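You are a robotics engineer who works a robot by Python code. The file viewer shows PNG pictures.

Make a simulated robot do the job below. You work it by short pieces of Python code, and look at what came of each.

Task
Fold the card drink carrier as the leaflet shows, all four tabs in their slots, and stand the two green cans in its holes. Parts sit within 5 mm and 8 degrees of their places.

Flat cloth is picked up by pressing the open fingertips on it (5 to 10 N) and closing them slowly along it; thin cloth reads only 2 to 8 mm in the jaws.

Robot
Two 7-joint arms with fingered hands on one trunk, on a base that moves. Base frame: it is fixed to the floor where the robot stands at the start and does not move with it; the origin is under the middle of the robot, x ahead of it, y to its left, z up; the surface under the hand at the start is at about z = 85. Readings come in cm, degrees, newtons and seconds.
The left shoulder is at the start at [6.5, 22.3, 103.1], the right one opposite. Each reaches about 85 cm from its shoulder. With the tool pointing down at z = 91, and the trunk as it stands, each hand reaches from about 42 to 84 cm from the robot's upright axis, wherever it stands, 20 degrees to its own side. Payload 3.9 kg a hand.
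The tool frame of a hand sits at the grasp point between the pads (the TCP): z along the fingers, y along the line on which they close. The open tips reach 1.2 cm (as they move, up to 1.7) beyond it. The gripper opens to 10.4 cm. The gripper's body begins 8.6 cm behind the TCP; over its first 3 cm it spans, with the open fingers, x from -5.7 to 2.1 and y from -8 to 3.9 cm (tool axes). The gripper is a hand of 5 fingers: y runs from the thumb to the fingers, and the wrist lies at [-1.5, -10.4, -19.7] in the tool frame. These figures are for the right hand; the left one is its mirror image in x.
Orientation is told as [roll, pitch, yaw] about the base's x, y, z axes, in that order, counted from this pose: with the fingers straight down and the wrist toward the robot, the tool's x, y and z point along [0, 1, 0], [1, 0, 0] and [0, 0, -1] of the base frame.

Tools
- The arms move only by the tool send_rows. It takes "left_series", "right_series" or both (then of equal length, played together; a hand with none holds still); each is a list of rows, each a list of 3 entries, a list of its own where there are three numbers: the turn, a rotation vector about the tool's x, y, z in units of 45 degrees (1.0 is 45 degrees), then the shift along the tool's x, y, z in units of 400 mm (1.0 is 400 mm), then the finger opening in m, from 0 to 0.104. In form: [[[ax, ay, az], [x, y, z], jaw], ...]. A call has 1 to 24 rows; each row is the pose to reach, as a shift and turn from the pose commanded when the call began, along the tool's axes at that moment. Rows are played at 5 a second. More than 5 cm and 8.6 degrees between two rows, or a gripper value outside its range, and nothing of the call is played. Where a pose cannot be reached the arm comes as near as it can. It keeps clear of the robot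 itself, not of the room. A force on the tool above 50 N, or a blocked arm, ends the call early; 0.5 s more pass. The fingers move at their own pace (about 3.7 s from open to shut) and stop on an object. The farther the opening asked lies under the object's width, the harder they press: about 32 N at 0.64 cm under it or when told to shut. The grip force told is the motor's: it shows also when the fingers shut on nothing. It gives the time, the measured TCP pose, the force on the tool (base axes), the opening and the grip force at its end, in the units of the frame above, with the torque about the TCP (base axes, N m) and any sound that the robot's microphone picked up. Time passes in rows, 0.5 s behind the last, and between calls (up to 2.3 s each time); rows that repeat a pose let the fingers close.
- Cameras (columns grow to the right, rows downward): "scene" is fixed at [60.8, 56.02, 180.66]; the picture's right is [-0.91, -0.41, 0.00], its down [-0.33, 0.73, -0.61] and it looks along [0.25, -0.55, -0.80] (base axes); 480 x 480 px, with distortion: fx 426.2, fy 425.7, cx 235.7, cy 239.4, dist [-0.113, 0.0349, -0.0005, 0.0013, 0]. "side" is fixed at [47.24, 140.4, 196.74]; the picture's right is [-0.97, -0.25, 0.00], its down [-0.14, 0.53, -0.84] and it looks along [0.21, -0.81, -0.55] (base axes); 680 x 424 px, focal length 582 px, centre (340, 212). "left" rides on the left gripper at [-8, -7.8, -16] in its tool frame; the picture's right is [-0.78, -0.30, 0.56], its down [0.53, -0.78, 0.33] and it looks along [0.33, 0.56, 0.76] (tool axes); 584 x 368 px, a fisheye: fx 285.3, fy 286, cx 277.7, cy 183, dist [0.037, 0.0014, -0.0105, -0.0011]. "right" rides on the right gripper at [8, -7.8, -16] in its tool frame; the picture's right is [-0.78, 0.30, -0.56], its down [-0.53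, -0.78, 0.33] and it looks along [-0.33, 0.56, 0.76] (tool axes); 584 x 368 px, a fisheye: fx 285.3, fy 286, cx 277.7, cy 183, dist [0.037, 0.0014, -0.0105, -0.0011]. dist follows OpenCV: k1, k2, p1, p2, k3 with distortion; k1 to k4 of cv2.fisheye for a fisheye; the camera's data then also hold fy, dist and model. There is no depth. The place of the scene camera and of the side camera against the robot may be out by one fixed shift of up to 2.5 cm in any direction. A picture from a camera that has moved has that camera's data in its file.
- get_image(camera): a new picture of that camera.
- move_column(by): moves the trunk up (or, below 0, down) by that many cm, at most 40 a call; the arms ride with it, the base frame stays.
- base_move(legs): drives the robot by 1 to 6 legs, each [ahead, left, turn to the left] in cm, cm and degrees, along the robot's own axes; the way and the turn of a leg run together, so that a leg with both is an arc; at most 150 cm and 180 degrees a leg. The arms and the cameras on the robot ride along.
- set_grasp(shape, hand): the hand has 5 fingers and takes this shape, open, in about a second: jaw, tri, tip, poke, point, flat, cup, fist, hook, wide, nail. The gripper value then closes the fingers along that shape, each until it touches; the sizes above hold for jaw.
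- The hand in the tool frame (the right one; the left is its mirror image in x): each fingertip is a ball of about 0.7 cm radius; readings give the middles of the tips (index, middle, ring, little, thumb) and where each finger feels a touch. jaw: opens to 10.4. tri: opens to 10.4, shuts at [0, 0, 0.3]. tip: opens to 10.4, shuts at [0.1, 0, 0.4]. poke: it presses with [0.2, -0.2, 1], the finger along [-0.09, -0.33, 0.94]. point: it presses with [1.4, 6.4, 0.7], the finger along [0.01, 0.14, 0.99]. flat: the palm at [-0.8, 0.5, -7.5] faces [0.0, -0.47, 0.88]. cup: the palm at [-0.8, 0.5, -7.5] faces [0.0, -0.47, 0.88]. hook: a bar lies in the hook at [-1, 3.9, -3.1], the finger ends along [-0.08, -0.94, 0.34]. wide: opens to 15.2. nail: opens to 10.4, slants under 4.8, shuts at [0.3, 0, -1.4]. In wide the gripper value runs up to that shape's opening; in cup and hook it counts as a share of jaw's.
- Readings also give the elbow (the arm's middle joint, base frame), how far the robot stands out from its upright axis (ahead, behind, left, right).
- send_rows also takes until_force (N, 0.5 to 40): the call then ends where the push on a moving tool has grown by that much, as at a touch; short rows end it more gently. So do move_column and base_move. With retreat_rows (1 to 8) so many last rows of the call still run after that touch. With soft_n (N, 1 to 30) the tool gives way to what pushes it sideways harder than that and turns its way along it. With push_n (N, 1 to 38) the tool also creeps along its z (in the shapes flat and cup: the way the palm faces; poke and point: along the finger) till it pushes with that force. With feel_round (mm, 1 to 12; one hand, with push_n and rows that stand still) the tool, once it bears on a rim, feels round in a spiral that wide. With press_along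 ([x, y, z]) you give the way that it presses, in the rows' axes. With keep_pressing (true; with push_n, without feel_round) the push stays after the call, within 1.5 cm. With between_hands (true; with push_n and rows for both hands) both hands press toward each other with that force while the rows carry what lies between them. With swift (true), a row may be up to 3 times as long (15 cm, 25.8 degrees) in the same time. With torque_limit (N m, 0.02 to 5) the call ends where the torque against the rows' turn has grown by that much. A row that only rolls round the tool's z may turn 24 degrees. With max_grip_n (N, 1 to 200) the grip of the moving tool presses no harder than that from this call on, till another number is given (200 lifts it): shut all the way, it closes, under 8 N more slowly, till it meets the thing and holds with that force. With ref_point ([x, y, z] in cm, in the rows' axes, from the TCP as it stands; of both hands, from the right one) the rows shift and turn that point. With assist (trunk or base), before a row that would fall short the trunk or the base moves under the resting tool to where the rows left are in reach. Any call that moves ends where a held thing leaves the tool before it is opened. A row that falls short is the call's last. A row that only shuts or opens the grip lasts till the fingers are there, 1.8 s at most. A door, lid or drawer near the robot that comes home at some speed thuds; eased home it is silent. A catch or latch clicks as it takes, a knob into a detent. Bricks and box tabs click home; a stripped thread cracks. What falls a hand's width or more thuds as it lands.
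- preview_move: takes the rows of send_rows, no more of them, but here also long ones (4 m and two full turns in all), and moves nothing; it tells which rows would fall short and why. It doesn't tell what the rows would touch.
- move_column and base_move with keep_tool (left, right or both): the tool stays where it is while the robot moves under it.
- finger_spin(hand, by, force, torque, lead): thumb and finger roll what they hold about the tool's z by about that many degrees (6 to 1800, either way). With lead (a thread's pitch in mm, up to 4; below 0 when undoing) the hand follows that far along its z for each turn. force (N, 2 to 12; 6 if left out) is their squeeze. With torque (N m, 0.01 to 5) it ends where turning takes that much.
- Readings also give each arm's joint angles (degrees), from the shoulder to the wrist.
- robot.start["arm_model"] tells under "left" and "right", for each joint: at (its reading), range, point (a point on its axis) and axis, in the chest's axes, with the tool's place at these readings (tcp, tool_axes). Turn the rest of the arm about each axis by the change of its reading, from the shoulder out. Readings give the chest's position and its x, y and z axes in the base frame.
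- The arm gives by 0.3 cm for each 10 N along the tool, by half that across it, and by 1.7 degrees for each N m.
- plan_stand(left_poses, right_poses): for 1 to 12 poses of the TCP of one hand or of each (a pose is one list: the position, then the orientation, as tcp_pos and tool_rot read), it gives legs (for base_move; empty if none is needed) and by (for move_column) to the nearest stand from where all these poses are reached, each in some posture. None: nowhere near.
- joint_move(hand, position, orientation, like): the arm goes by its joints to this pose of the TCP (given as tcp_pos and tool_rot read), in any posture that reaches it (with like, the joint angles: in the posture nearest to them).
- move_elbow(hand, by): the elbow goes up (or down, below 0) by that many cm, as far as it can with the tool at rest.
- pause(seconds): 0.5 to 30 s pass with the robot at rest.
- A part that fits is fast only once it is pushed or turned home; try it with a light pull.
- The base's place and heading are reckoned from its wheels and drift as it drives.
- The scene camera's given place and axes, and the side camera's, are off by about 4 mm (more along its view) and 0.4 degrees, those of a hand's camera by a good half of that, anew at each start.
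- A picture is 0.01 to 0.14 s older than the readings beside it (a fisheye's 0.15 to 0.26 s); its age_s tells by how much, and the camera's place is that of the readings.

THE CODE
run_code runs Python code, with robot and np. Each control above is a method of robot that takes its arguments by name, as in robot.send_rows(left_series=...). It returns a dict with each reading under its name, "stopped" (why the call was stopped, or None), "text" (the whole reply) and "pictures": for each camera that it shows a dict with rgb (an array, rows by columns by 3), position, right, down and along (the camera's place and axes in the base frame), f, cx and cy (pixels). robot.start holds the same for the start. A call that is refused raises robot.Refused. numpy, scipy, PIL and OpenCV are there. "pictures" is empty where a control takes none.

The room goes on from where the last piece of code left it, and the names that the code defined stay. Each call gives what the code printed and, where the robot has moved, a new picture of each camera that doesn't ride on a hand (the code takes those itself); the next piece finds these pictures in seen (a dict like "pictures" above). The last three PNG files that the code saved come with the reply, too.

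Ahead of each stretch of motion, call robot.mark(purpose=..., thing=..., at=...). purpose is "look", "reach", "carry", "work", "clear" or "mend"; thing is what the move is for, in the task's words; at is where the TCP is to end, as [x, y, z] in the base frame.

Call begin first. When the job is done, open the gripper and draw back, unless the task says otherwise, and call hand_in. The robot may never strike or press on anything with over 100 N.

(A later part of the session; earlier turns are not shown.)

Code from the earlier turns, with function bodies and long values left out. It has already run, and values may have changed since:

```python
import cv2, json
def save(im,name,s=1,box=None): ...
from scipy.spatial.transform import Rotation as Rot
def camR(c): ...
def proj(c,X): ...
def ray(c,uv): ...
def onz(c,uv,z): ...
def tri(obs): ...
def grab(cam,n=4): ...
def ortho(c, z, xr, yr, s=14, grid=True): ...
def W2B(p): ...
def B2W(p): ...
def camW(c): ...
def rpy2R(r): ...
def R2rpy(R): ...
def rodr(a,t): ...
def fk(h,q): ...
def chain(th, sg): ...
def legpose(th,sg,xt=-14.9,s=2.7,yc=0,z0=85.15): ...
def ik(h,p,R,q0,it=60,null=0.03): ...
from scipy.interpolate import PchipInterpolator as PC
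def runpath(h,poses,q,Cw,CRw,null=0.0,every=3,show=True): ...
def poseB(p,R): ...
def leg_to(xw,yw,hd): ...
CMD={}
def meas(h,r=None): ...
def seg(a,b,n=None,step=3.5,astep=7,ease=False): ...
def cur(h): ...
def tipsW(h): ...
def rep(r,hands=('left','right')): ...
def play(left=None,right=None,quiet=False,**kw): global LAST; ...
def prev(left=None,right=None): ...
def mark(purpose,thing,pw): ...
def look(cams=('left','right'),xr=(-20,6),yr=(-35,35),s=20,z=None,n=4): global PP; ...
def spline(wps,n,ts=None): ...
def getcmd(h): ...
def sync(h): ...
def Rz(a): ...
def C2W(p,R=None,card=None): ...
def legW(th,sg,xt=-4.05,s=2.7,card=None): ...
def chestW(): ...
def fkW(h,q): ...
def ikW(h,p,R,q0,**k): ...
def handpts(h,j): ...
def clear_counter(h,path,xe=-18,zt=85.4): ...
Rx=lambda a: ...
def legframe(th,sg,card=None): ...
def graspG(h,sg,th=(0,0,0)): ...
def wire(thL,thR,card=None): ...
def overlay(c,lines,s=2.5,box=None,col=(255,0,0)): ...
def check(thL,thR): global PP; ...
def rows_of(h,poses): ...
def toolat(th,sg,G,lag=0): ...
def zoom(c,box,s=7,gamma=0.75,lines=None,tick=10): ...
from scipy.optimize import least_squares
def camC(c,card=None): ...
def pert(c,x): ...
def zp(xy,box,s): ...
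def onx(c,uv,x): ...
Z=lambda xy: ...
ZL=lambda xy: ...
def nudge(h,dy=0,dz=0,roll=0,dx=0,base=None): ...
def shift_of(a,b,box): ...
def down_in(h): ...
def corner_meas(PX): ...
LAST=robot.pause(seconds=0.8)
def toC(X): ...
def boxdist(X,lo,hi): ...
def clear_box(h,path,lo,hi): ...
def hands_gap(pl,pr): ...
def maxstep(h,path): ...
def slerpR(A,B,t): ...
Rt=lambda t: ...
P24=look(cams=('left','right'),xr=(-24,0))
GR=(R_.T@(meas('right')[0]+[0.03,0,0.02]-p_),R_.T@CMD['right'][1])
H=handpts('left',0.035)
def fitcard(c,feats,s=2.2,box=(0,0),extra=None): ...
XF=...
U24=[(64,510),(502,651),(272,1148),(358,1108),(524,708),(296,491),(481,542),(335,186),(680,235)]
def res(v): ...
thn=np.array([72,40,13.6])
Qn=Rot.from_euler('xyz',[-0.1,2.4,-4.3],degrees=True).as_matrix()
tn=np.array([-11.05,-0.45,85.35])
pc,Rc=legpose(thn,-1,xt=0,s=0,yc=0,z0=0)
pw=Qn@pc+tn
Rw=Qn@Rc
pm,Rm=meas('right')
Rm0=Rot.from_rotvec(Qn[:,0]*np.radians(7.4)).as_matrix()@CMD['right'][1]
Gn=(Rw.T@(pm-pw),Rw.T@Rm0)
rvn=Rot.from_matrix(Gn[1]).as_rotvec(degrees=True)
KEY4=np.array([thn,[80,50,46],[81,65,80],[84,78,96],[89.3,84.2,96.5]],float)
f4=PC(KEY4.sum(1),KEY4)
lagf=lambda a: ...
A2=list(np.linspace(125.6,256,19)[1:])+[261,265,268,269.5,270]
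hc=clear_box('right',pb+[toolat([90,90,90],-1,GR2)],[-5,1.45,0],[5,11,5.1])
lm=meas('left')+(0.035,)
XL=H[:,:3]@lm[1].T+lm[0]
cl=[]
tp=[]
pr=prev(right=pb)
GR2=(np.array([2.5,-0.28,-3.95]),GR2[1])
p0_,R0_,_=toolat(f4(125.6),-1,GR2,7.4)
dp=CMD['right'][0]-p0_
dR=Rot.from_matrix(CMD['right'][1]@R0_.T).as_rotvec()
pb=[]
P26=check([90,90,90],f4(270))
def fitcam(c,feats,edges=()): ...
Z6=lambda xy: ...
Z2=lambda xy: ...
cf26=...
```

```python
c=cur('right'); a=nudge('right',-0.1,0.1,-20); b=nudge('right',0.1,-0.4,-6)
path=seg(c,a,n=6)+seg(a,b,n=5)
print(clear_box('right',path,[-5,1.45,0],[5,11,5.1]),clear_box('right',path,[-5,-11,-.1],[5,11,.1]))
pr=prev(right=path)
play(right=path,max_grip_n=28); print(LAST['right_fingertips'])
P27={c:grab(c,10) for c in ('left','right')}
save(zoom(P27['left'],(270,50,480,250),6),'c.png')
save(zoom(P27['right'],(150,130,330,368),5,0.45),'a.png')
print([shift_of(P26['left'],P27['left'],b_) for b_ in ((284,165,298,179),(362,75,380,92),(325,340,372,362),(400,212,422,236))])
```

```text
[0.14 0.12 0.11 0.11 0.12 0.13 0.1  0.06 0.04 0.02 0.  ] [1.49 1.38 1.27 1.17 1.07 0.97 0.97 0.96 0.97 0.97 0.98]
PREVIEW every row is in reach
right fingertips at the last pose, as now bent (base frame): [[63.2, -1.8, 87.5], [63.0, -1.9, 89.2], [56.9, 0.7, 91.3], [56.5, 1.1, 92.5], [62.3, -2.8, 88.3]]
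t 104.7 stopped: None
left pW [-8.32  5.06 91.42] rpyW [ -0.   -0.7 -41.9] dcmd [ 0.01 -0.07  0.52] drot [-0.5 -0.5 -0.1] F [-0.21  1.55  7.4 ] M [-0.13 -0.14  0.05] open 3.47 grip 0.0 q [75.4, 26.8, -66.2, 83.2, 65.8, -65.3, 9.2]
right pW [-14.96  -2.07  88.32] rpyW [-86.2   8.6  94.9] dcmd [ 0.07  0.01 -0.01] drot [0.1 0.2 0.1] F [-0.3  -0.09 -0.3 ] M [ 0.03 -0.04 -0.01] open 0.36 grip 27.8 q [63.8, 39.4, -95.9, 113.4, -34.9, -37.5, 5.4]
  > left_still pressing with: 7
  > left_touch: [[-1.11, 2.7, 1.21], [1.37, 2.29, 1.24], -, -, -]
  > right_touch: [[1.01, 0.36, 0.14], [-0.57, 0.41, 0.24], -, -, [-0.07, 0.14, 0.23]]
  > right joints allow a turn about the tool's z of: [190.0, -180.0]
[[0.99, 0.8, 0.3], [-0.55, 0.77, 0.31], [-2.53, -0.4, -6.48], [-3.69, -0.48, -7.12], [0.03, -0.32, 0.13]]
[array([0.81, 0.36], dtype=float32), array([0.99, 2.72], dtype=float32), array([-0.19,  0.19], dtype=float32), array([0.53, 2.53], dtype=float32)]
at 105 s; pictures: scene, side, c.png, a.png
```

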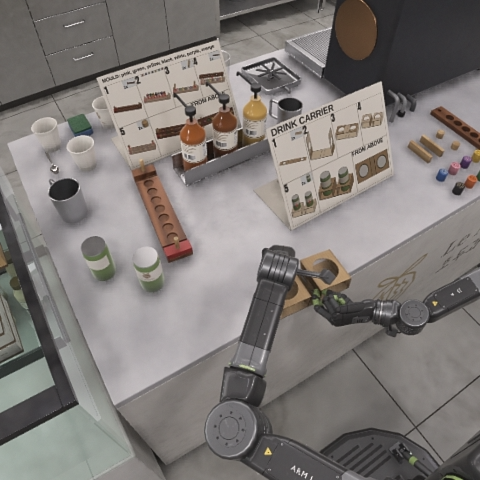

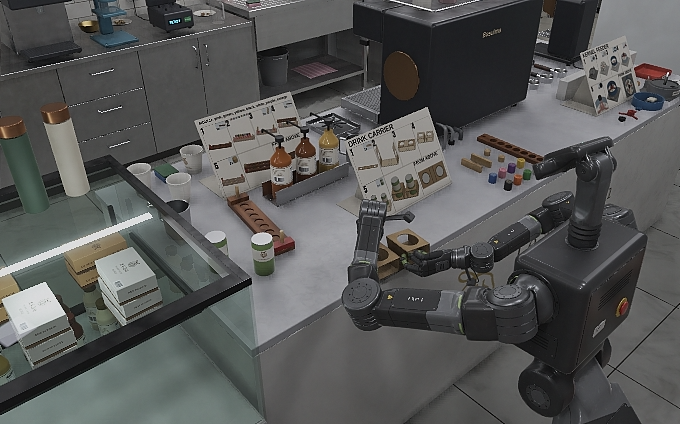

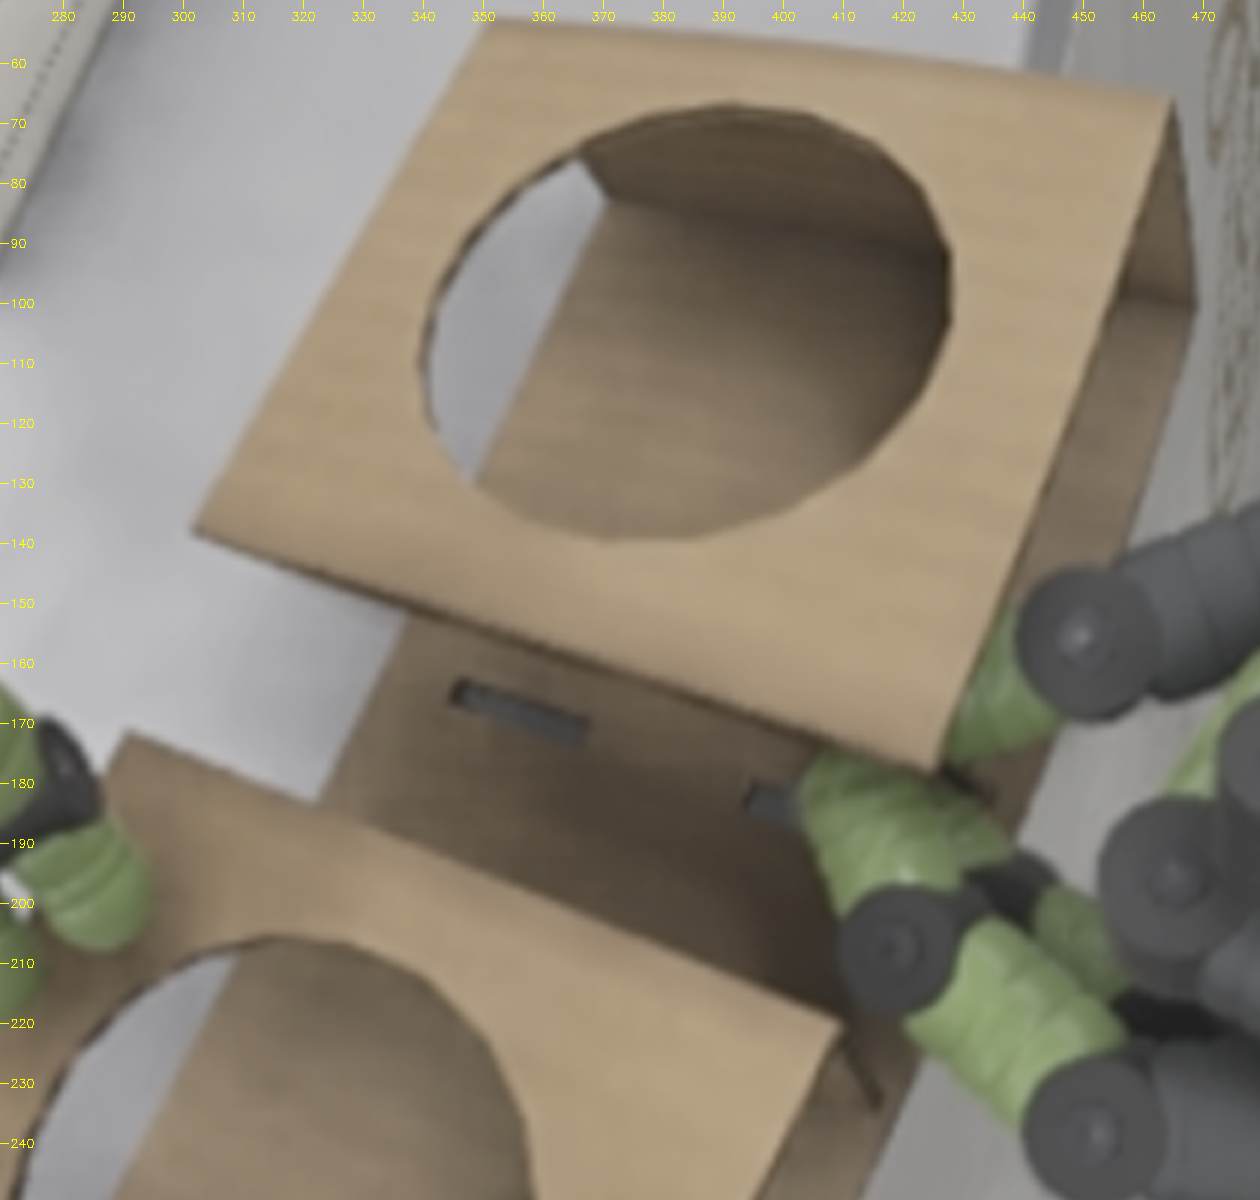

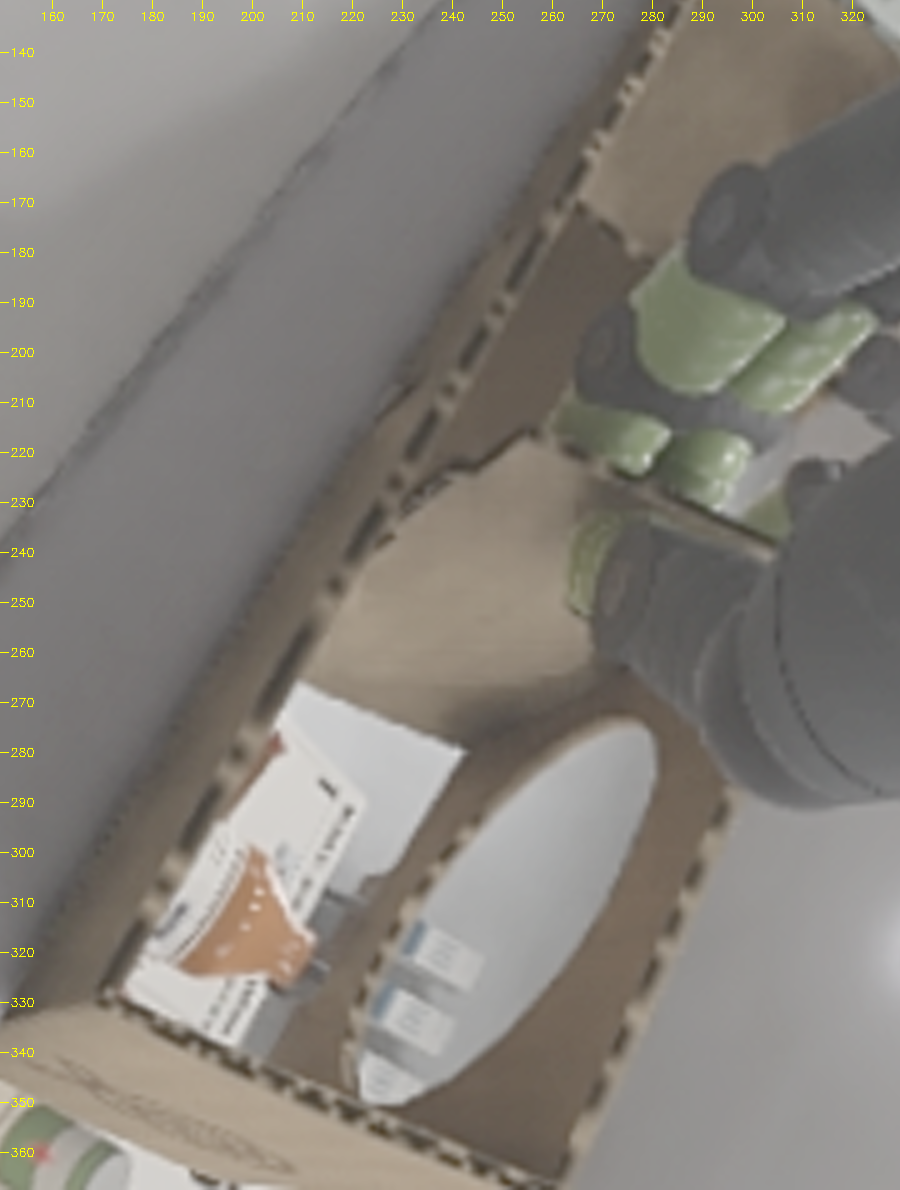

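```python
cf27=fitcam(P27['left'],[((5,1.55,5.1),Z6((128,731))),((-5,1.55,5.1),Z6((840,1026))),((-4.8,1.6,.1),Z6((880,1106))),((5,-10.75,.1),Z6((607,200))),((-5,-10.75,.1),Z6((1190,306))),((-5,10.9,5.1),Z2((741,777))),((-5,10.85,0),Z2((798,753))),((2.5,-1.64,.1),Z6((520,713)))],[(5,Z6((405,622))),(5,Z6((317,803))),(-5,Z6((860,1198)))])
c3=onx(cf27,Z6((190,530)),5); c3n=onx(cf27,Z6((935,773)),-5); print('c3',c3,c3n,'c2',onx(cf27,Z6((485,18)),5))
Z5=lambda xy:zp(xy,(150,130),5)
cr=camC(P27['right'])
for n,uv,x in (('c1R inner',(122,990),-5),('c1R outer',(97,1000),-5),('left leg foot',(578,205),-4.8),('leg near shoulder outer',(537,424),-4.8),('leg near edge top',(770,550),-4.95),('c3 far inner',(466,750),5),('c2 far inner',(378,1105),5),('base top edge',(420,465),-5)):
    print(n,onx(cr,Z5(uv),x))
print('tcp',toC(meas('right')[0]))
```

```text
cam [-0.28 -0.09  0.36  0.34  0.25  1.81] res 0.71
c3 [ 5.   -1.12  5.8 ] [-5.   -1.15  5.44] c2 [  5.   -10.35   5.15]
c1R inner [ -5.   -10.64   0.24]
c1R outer [ -5.   -10.85   0.08]
left leg foot [-4.8   1.71  0.24]
leg near shoulder outer [-4.8  -1.94  1.25]
leg near edge top [-4.95 -1.32  4.98]
c3 far inner [ 5.   -1.47  5.75]
c2 far inner [ 5.   -8.24  7.15]
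base top edge [-5.   -3.69  0.17]
tcp [-3.88 -1.92  3.15]
at 105 s; pictures: none, as the robot has not moved
```

```python
mark('work','right tabs into their slots',nudge('right',0.13,-1.0)[0])
play(right=seg(cur('right'),nudge('right',0.12,-0.5,10.5),n=6)); print(LAST['right_fingertips'])
P28={c:grab(c,10) for c in ('left','right')}
save(zoom(P28['left'],(270,50,480,250),6,0.6),'c.png')
save(zoom(P28['right'],(150,130,330,368),5,0.45),'a.png')
```

```text
t 107.0 stopped: None
left pW [-8.23  4.99 91.5 ] rpyW [ -0.1  -0.8 -41.9] dcmd [ 0.11 -0.14  0.6 ] drot [-0.6 -0.5 -0.1] F [ 0.54 -0.97  6.8 ] M [-0.17 -0.1  -0.04] open 3.42 grip 0.1 q [75.2, 26.8, -66.2, 83.0, 65.8, -65.0, 9.0]
right pW [-15.02  -1.94  87.81] rpyW [-88.1  -1.5  94.9] dcmd [ 0.01  0.02 -0.02] drot [-0.1 -0.   0.2] F [0.13 0.69 0.3 ] M [ 0.01 -0.    0.03] open 0.35 grip 27.8 q [53.7, 39.2, -88.2, 109.4, -53.6, -33.5, 21.8]
  > left_still pressing with: 7
  > left_touch: [[-0.95, 2.59, 1.17], -, -, -, -]
  > right_touch: [[0.95, 0.31, 0.22], [-1.23, 0.53, 0.25], -, -, [-0.02, 0.13, 0.23]]
  > right joints allow a turn about the tool's z of: [180.0, -180.0]
[[0.97, 0.67, 0.22], [-1.18, 0.91, 0.44], [-2.53, -0.4, -6.48], [-3.69, -0.48, -7.12], [-0.18, -0.4, 0.2]]
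at 107 s; pictures: scene, side, c.png, a.png
```

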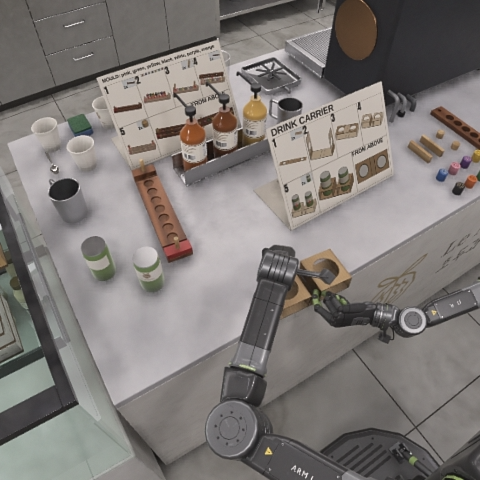

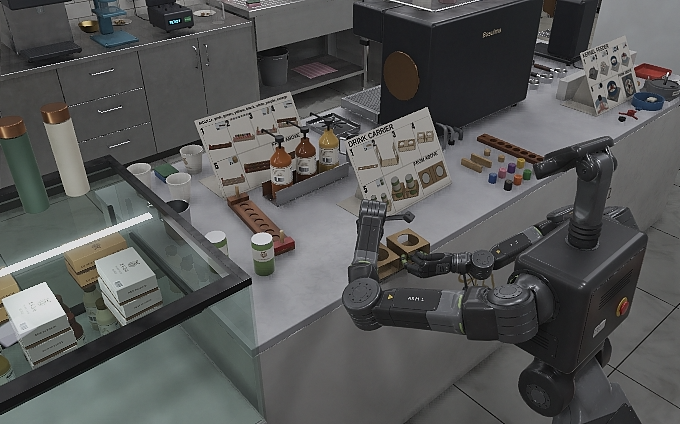

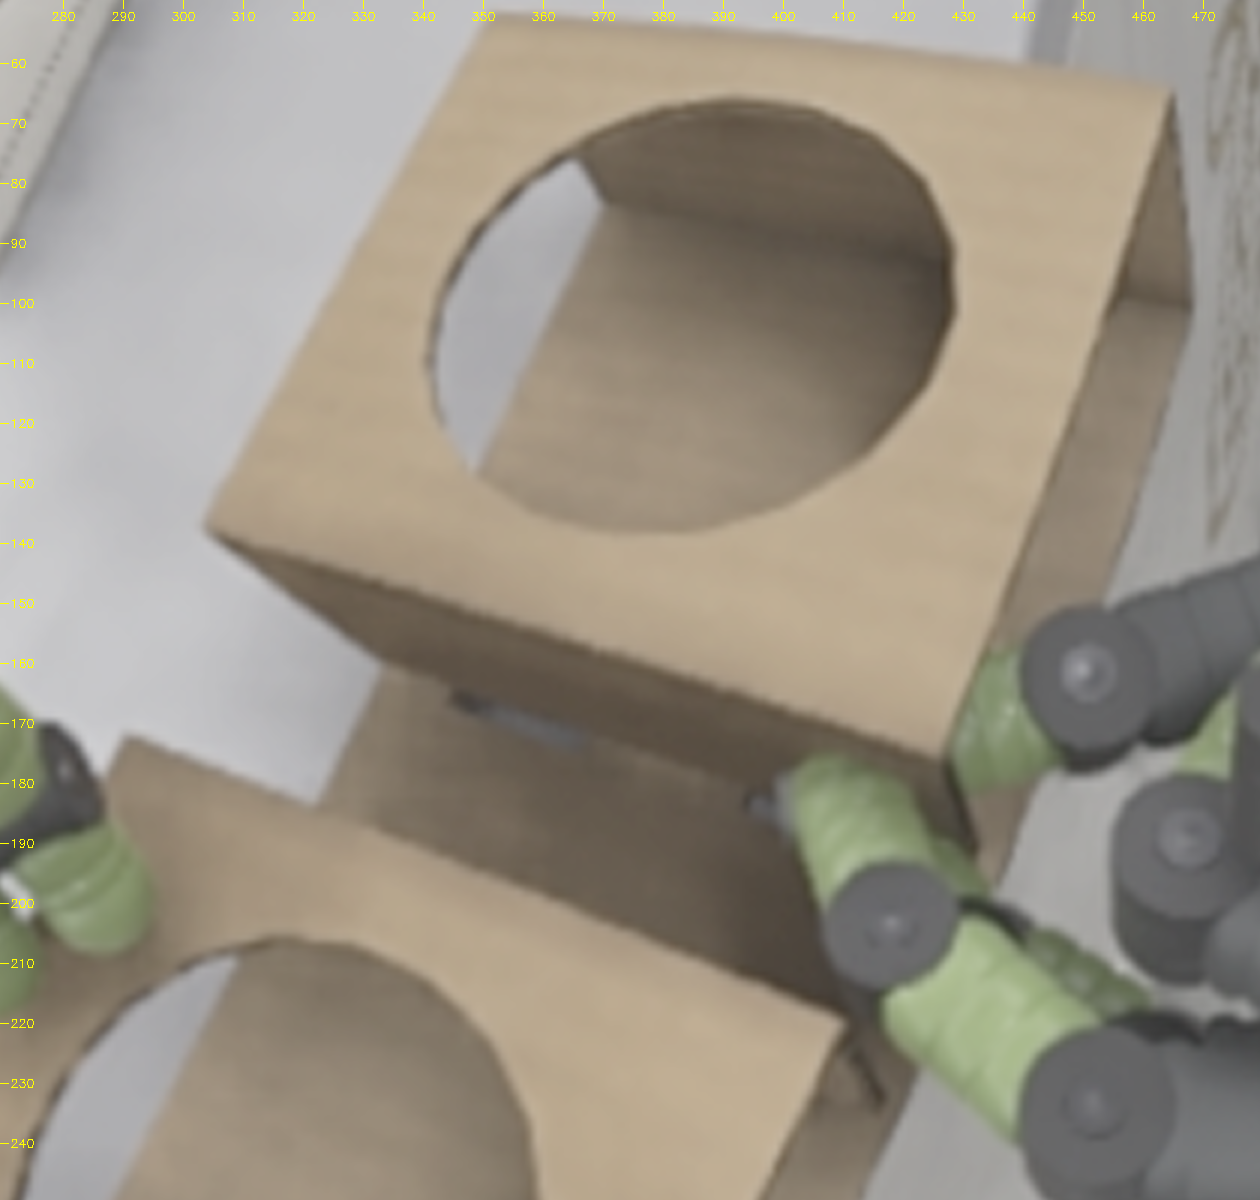

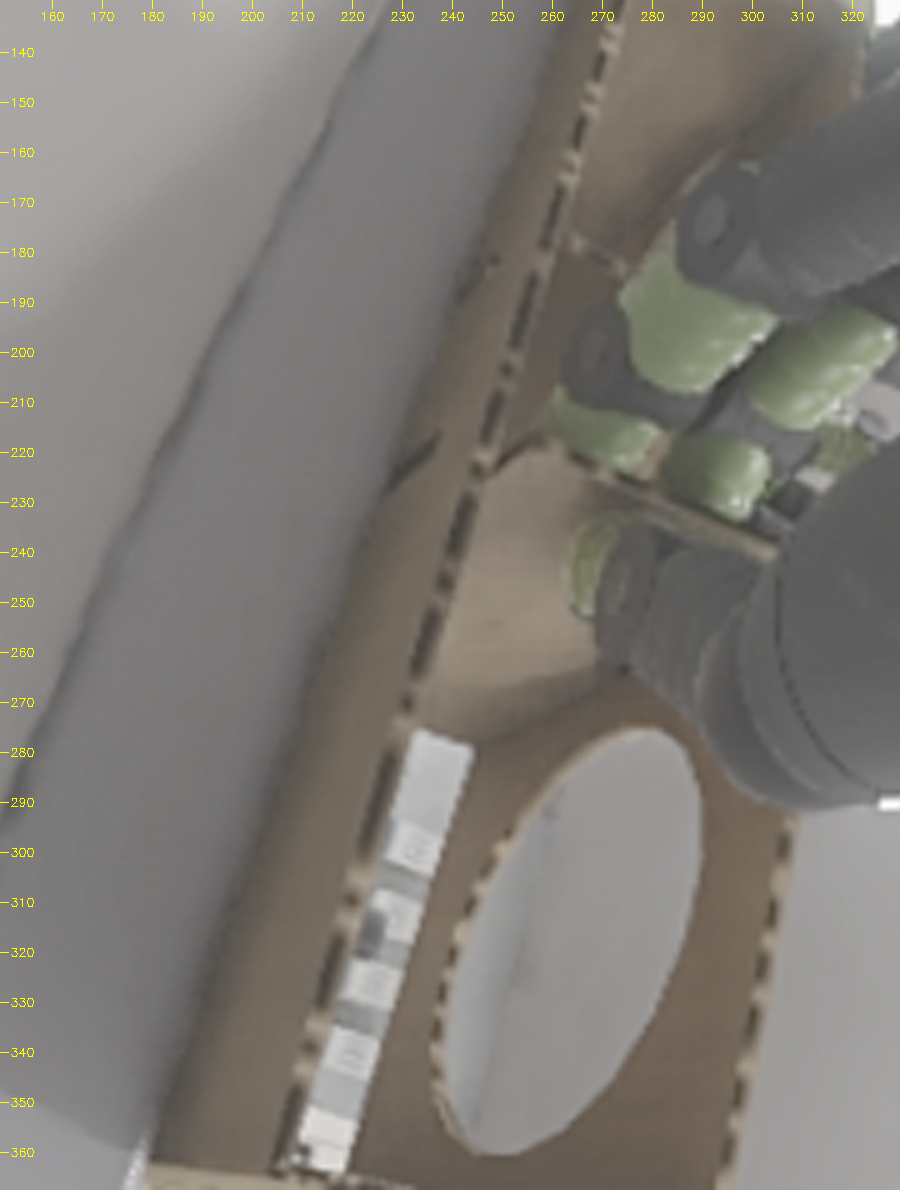

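```python
d=shift_of(P27['left'],P28['left'],(284,165,326,190)); print(d)
print('c3',onx(cf27,Z6((202,526))-d,5),onx(cf27,Z6((945,760))-d,-5),'sh',onx(cf27,Z6((370,657))-d,4.8))
def slotprofile(c,cam,x0=1.9,x1=3.1):
    ys=np.arange(-2.3,-0.95,0.05); X=np.array([[[x,y,0.1] for x in np.linspace(x0,x1,12)] for y in ys]); uv=proj(cam,X).astype(np.float32)
    v=cv2.remap(c['rgb'].astype(np.float32),uv[...,0],uv[...,1],cv2.INTER_CUBIC).mean(1); return ys,v
for PX in (P27,P28):
    ys,v=slotprofile(PX['left'],cf27); print(v[:,2].round(0)); print((v[:,0]-v[:,2]).round(0))
print(ys)
save(np.vstack([zoom(PX['left'],(325,150,410,192),14,0.5) for PX in (P27,P28)]),'a.png')
```

```text
[-0.05  0.41]
c3 [ 5.   -1.3   5.64] [-5.   -1.39  5.28] sh [ 4.8  -1.54  0.94]
[47. 47. 47. 48. 49. 50. 48. 45. 40. 36. 37. 41. 44. 46. 46. 46. 45. 45. 45. 44. 43. 42. 42. 41. 41. 41. 42.]
[24. 24. 23. 23. 23. 22. 20. 17. 14. 10.  7.  4.  2.  1.  1.  2.  5.  8. 12. 15. 18. 20. 21. 22. 22. 22. 22.]
[30. 29. 29. 29. 29. 29. 29. 29. 30. 30. 30. 32. 34. 38. 43. 46. 47. 46. 44. 42. 40. 38. 37. 37. 37. 37. 38.]
[19. 19. 18. 18. 18. 18. 18. 17. 17. 16. 15. 13. 10.  7.  5.  3.  3.  4.  7. 10. 14. 16. 18. 18. 19. 19. 19.]
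[-2.3  -2.25 -2.2  -2.15 -2.1  -2.05 -2.   -1.95 -1.9  -1.85 -1.8  -1.75 -1.7  -1.65 -1.6  -1.55 -1.5  -1.45 -1.4  -1.35 -1.3  -1.25 -1.2  -1.15 -1.1  -1.05
 -1.  ]
at 107 s; pictures: a.png
```

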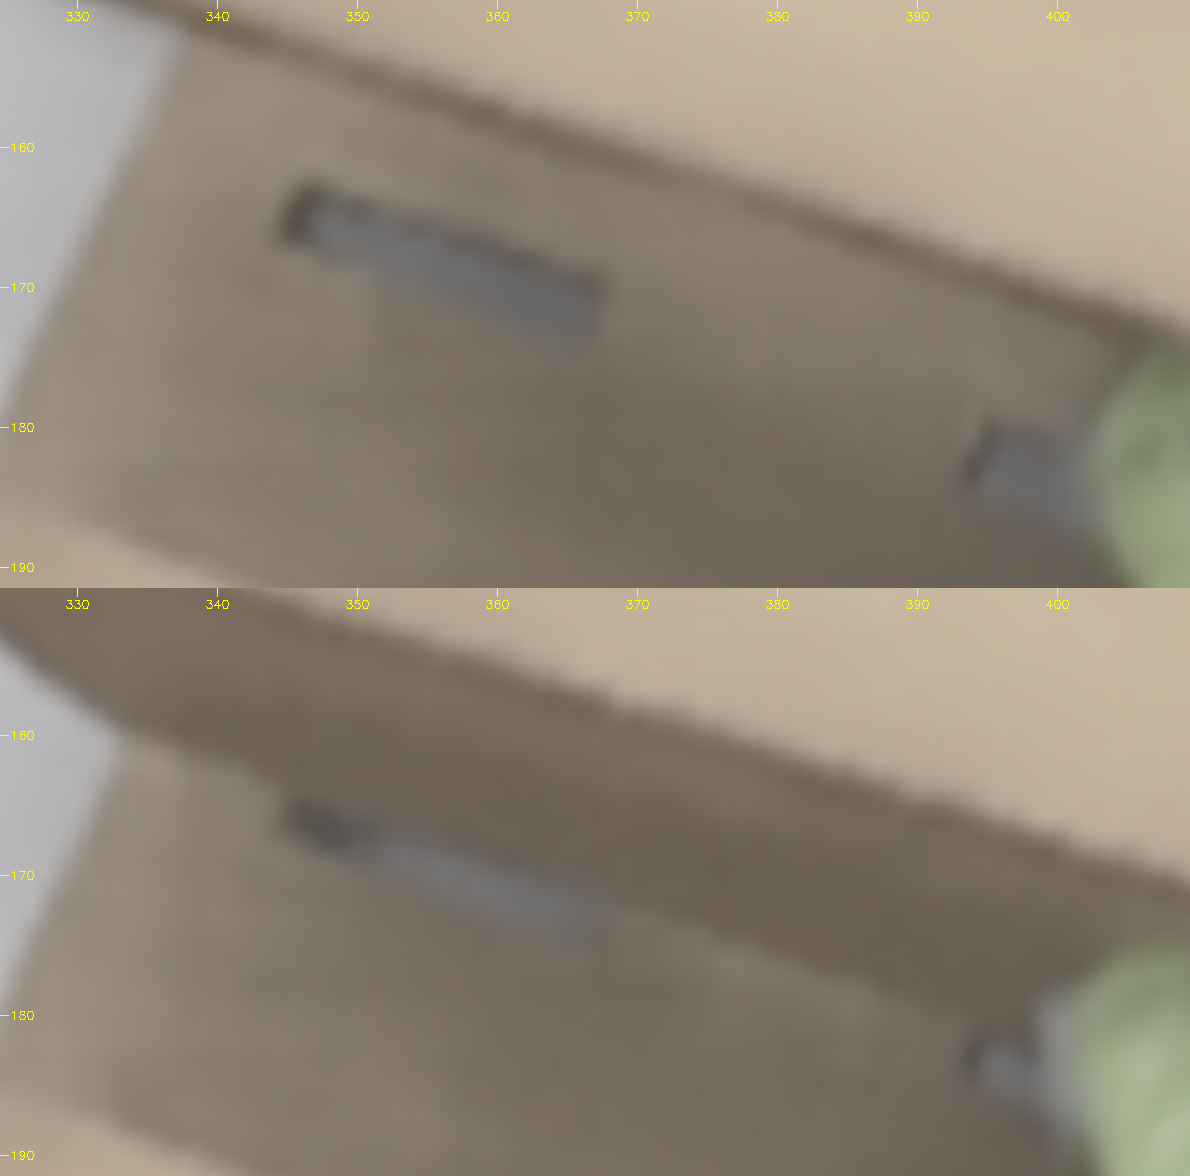

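```python
a=nudge('right',0.02,-0.15,3); b=nudge('right',0.02,-0.78,3)
play(right=seg(cur('right'),a,n=3)+seg(a,b,n=5)+[b]); print(LAST['right_fingertips'])
P29={c:grab(c,10) for c in ('left','right')}
save(zoom(P29['left'],(270,50,480,250),6,0.6),'c.png')
save(zoom(P29['right'],(150,130,330,368),5,0.45),'a.png')
ys,v=slotprofile(P29['left'],cf27); print(v[:,2].round(0)); print((v[:,0]-v[:,2]).round(0))
```

```text
t 109.4 stopped: None
left pW [-8.28  4.99 91.48] rpyW [  0.1  -0.9 -41.9] dcmd [ 0.05 -0.14  0.58] drot [-0.5 -0.7 -0.1] F [ 0.33 -0.14  6.6 ] M [-0.13 -0.13 -0.01] open 3.42 grip 0.0 q [75.2, 26.8, -66.3, 83.0, 65.5, -64.9, 9.1]
right pW [-15.03  -1.93  87.77] rpyW [-89.2  -4.9  94.9] dcmd [-0.01  0.01  0.72] drot [ 0.3 -0.6  0.2] F [-0.58 -0.03 12.4 ] M [ 0.15 -0.07 -0.05] open 0.31 grip 27.8 q [50.2, 38.5, -85.3, 107.7, -61.1, -32.9, 28.2]
  > left_still pressing with: 7
  > left_touch: [[-1.1, 2.45, 1.17], [1.27, 2.38, 1.22], -, -, -]
  > right_touch: [[0.96, 0.6, 0.24], [-0.7, 0.1, 0.14], -, -, [0.2, 0.14, 0.2]]
  > right joints allow a turn about the tool's z of: [180.0, -190.0]
[[0.72, 1.01, 0.43], [-0.8, 0.6, 0.22], [-2.53, -0.4, -6.48], [-3.69, -0.48, -7.12], [0.35, -0.39, 0.06]]
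[44. 43. 42. 42. 41. 41. 40. 40. 40. 39. 39. 38. 38. 37. 37. 36. 36. 36. 36. 37. 37. 36. 36. 36. 36. 36. 35.]
[28. 28. 27. 27. 27. 27. 26. 26. 26. 26. 25. 25. 25. 25. 24. 24. 24. 24. 23. 23. 23. 23. 23. 23. 23. 23. 23.]
at 109 s; pictures: scene, side, c.png, a.png
```

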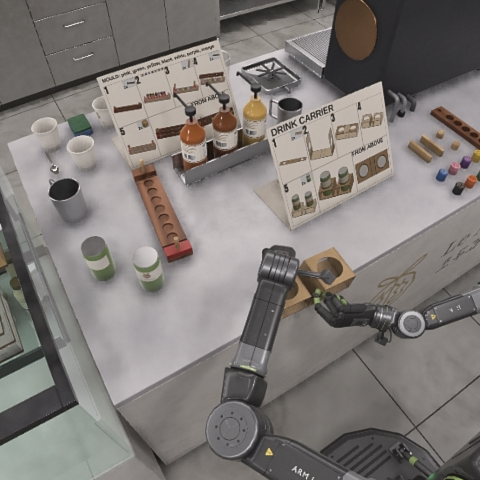

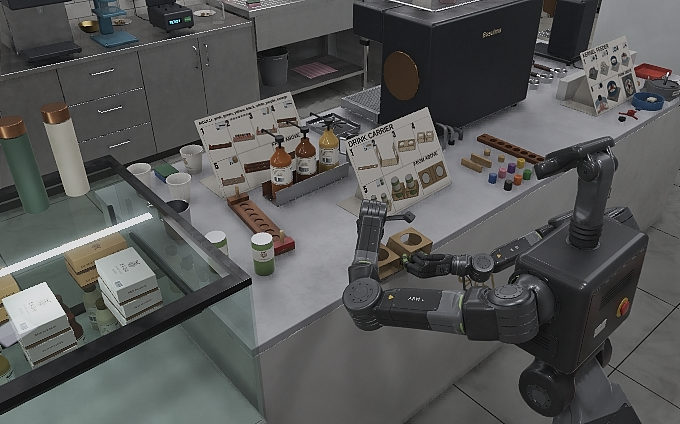

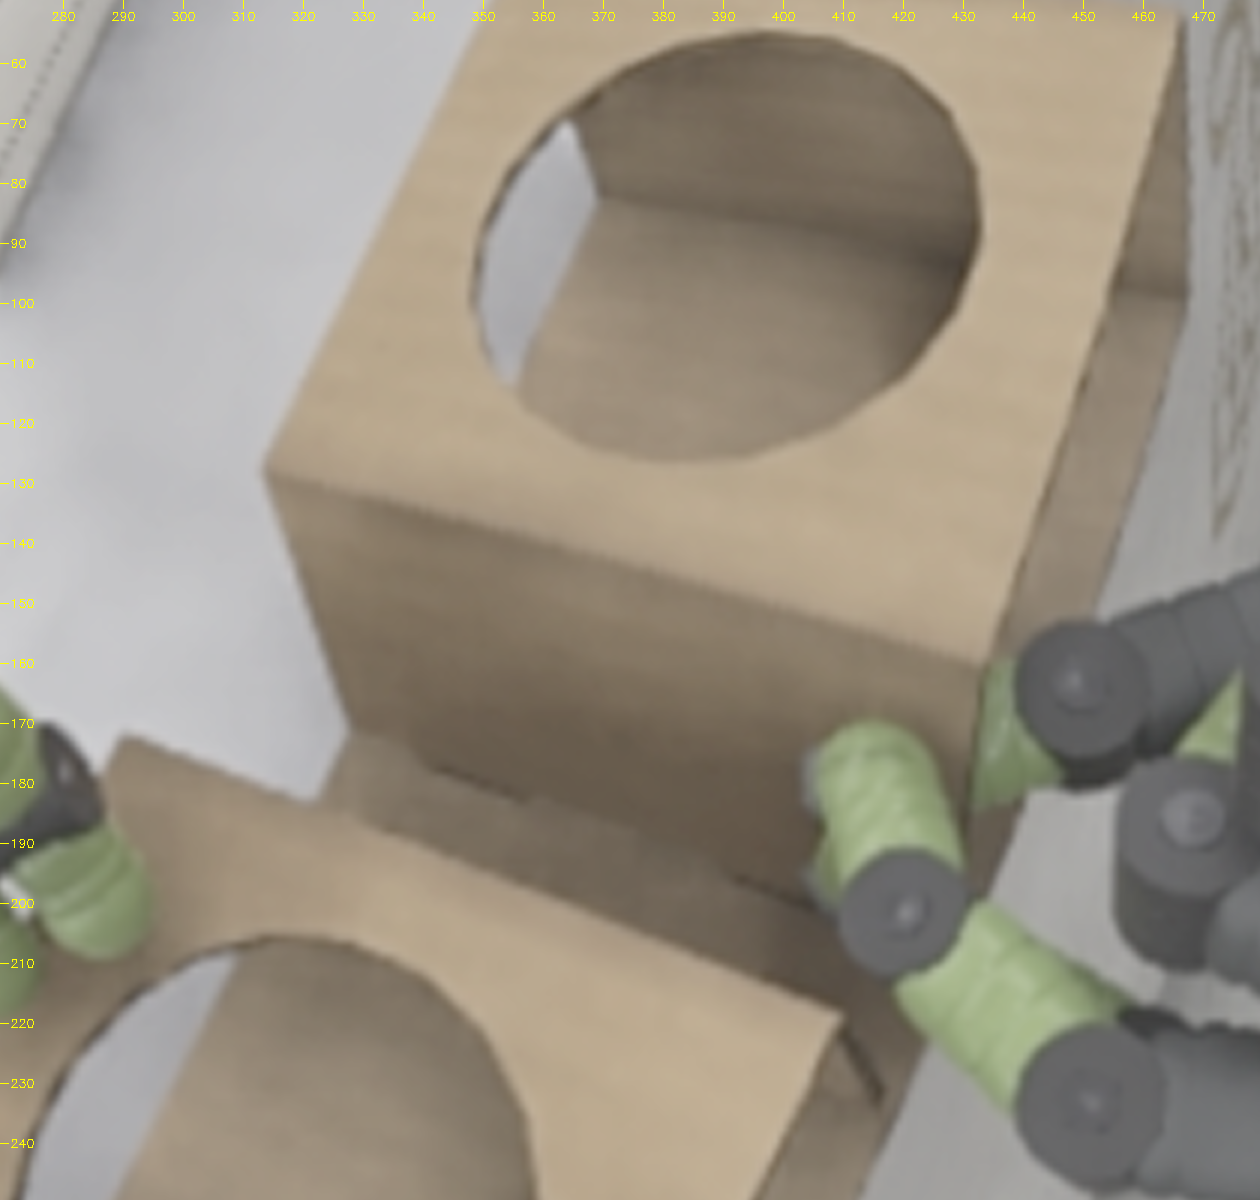

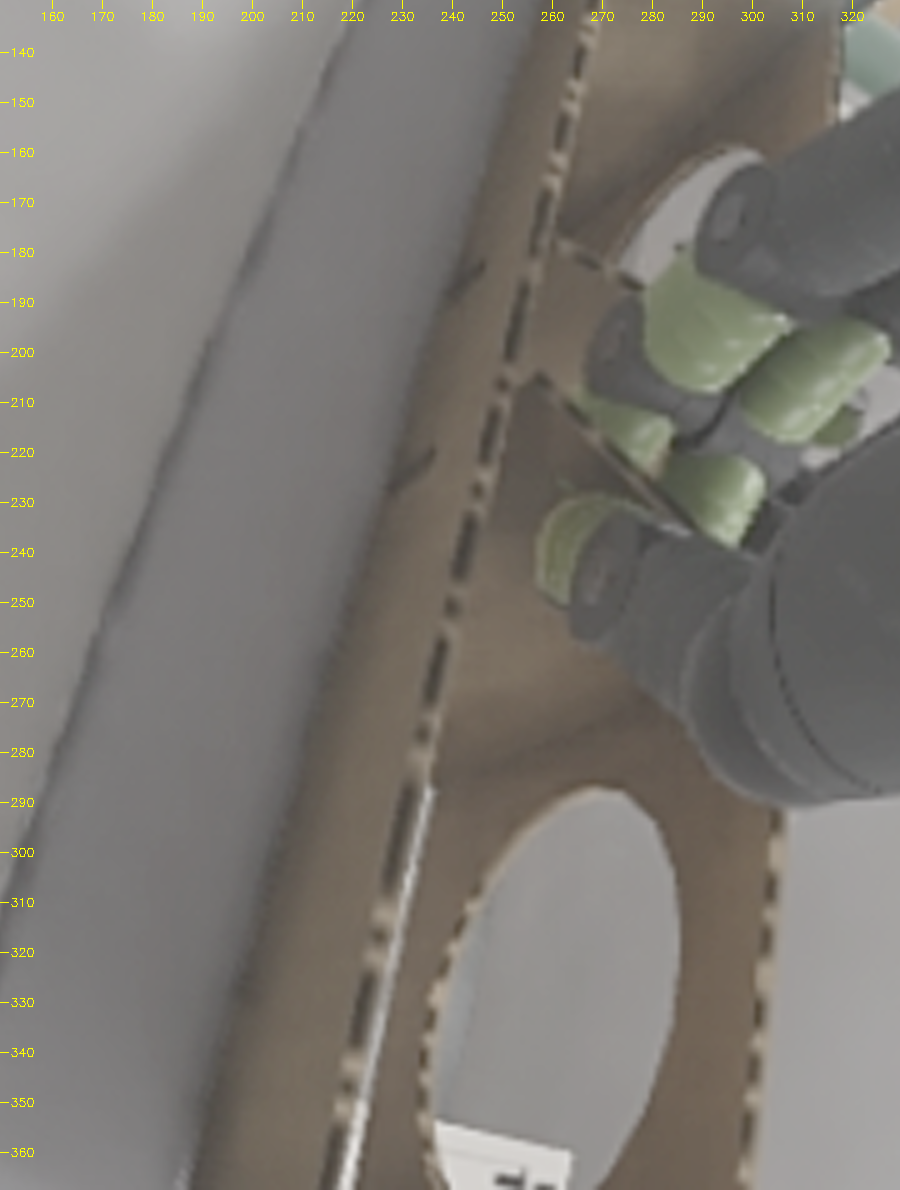

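```python
for PX,pts in ((P28,(('left leg foot',(567,238),-4.8),('shoulder',(548,441),-4.8),('edge top',(772,555),-4.95),('c3 far inner',(474,745),5),('base top',(470,510),-5),('base top2',(415,730),-5),('base top3',(305,1140),-5))),(P29,(('left leg foot',(555,240),-4.8),('shoulder',(540,374),-4.8),('edge',(690,528),-4.9),('base top',(515,380),-5),('base top2',(432,790),-5),('base top3',(345,1170),-5)))):
    cr=camC(PX['right']); print(cr['position'])
    for n,uv,x in pts: print(' ',n,onx(cr,Z5(uv),x))
cf29=fitcam(P29['left'],[((5,1.55,5.1),Z6((123,734))),((-5,1.55,5.1),Z6((840,1016))),((-4.8,1.6,.1),Z6((883,1100))),((5,-10.75,.1),Z6((598,197))),((-5,-10.75,.1),Z6((1183,300)))],[(5,Z6((347,735))),(5,Z6((315,802))),(-5,Z6((862,1198)))])
print('c3',onx(cf29,Z6((262,467)),5),onx(cf29,Z6((980,668)),-5),'sh',onx(cf29,Z6((350,731)),4.8),'tab',onz(cf29,Z6((525,803)),.1))
save(np.vstack([(255*(PX['right']['rgb']/255.)**0.55).astype(np.uint8) for PX in (P28,P29)]),'b.png',2.2)
sc={c:grab(c,6) for c in ('scene','side')}
save(np.hstack([overlay(sc['scene'],[],7,(270,235,380,345)),overlay(sc['side'],[],7,(360,195,470,305))]),'a.png')
```

```text
[-18.74 -11.74  -4.99]
  left leg foot [-4.8   1.7   0.44]
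  shoulder [-4.8  -1.53  1.01]
  edge top [-4.95 -1.49  4.61]
  c3 far inner [ 5.   -1.53  5.45]
  base top [-5.   -3.13  0.2 ]
  base top2 [-5.   -5.97  0.34]
  base top3 [ -5.   -10.49   0.44]
[-18.78 -11.21  -5.84]
  left leg foot [-4.8   1.72  0.42]
  shoulder [-4.8  -0.49  0.66]
  edge [-4.9  -1.7   3.25]
  base top [-5.   -0.92  0.24]
  base top2 [-5.   -6.38  0.38]
  base top3 [ -5.   -10.54   0.34]
cam [-0.05  0.06  0.46  0.41  0.56  1.16] res 0.59
c3 [ 5.   -2.56  4.96] [-5.   -2.41  5.11] sh [ 4.8  -0.46  0.42] tab [ 1.73 -0.39  0.1 ]
at 109 s; pictures: b.png, a.png
```

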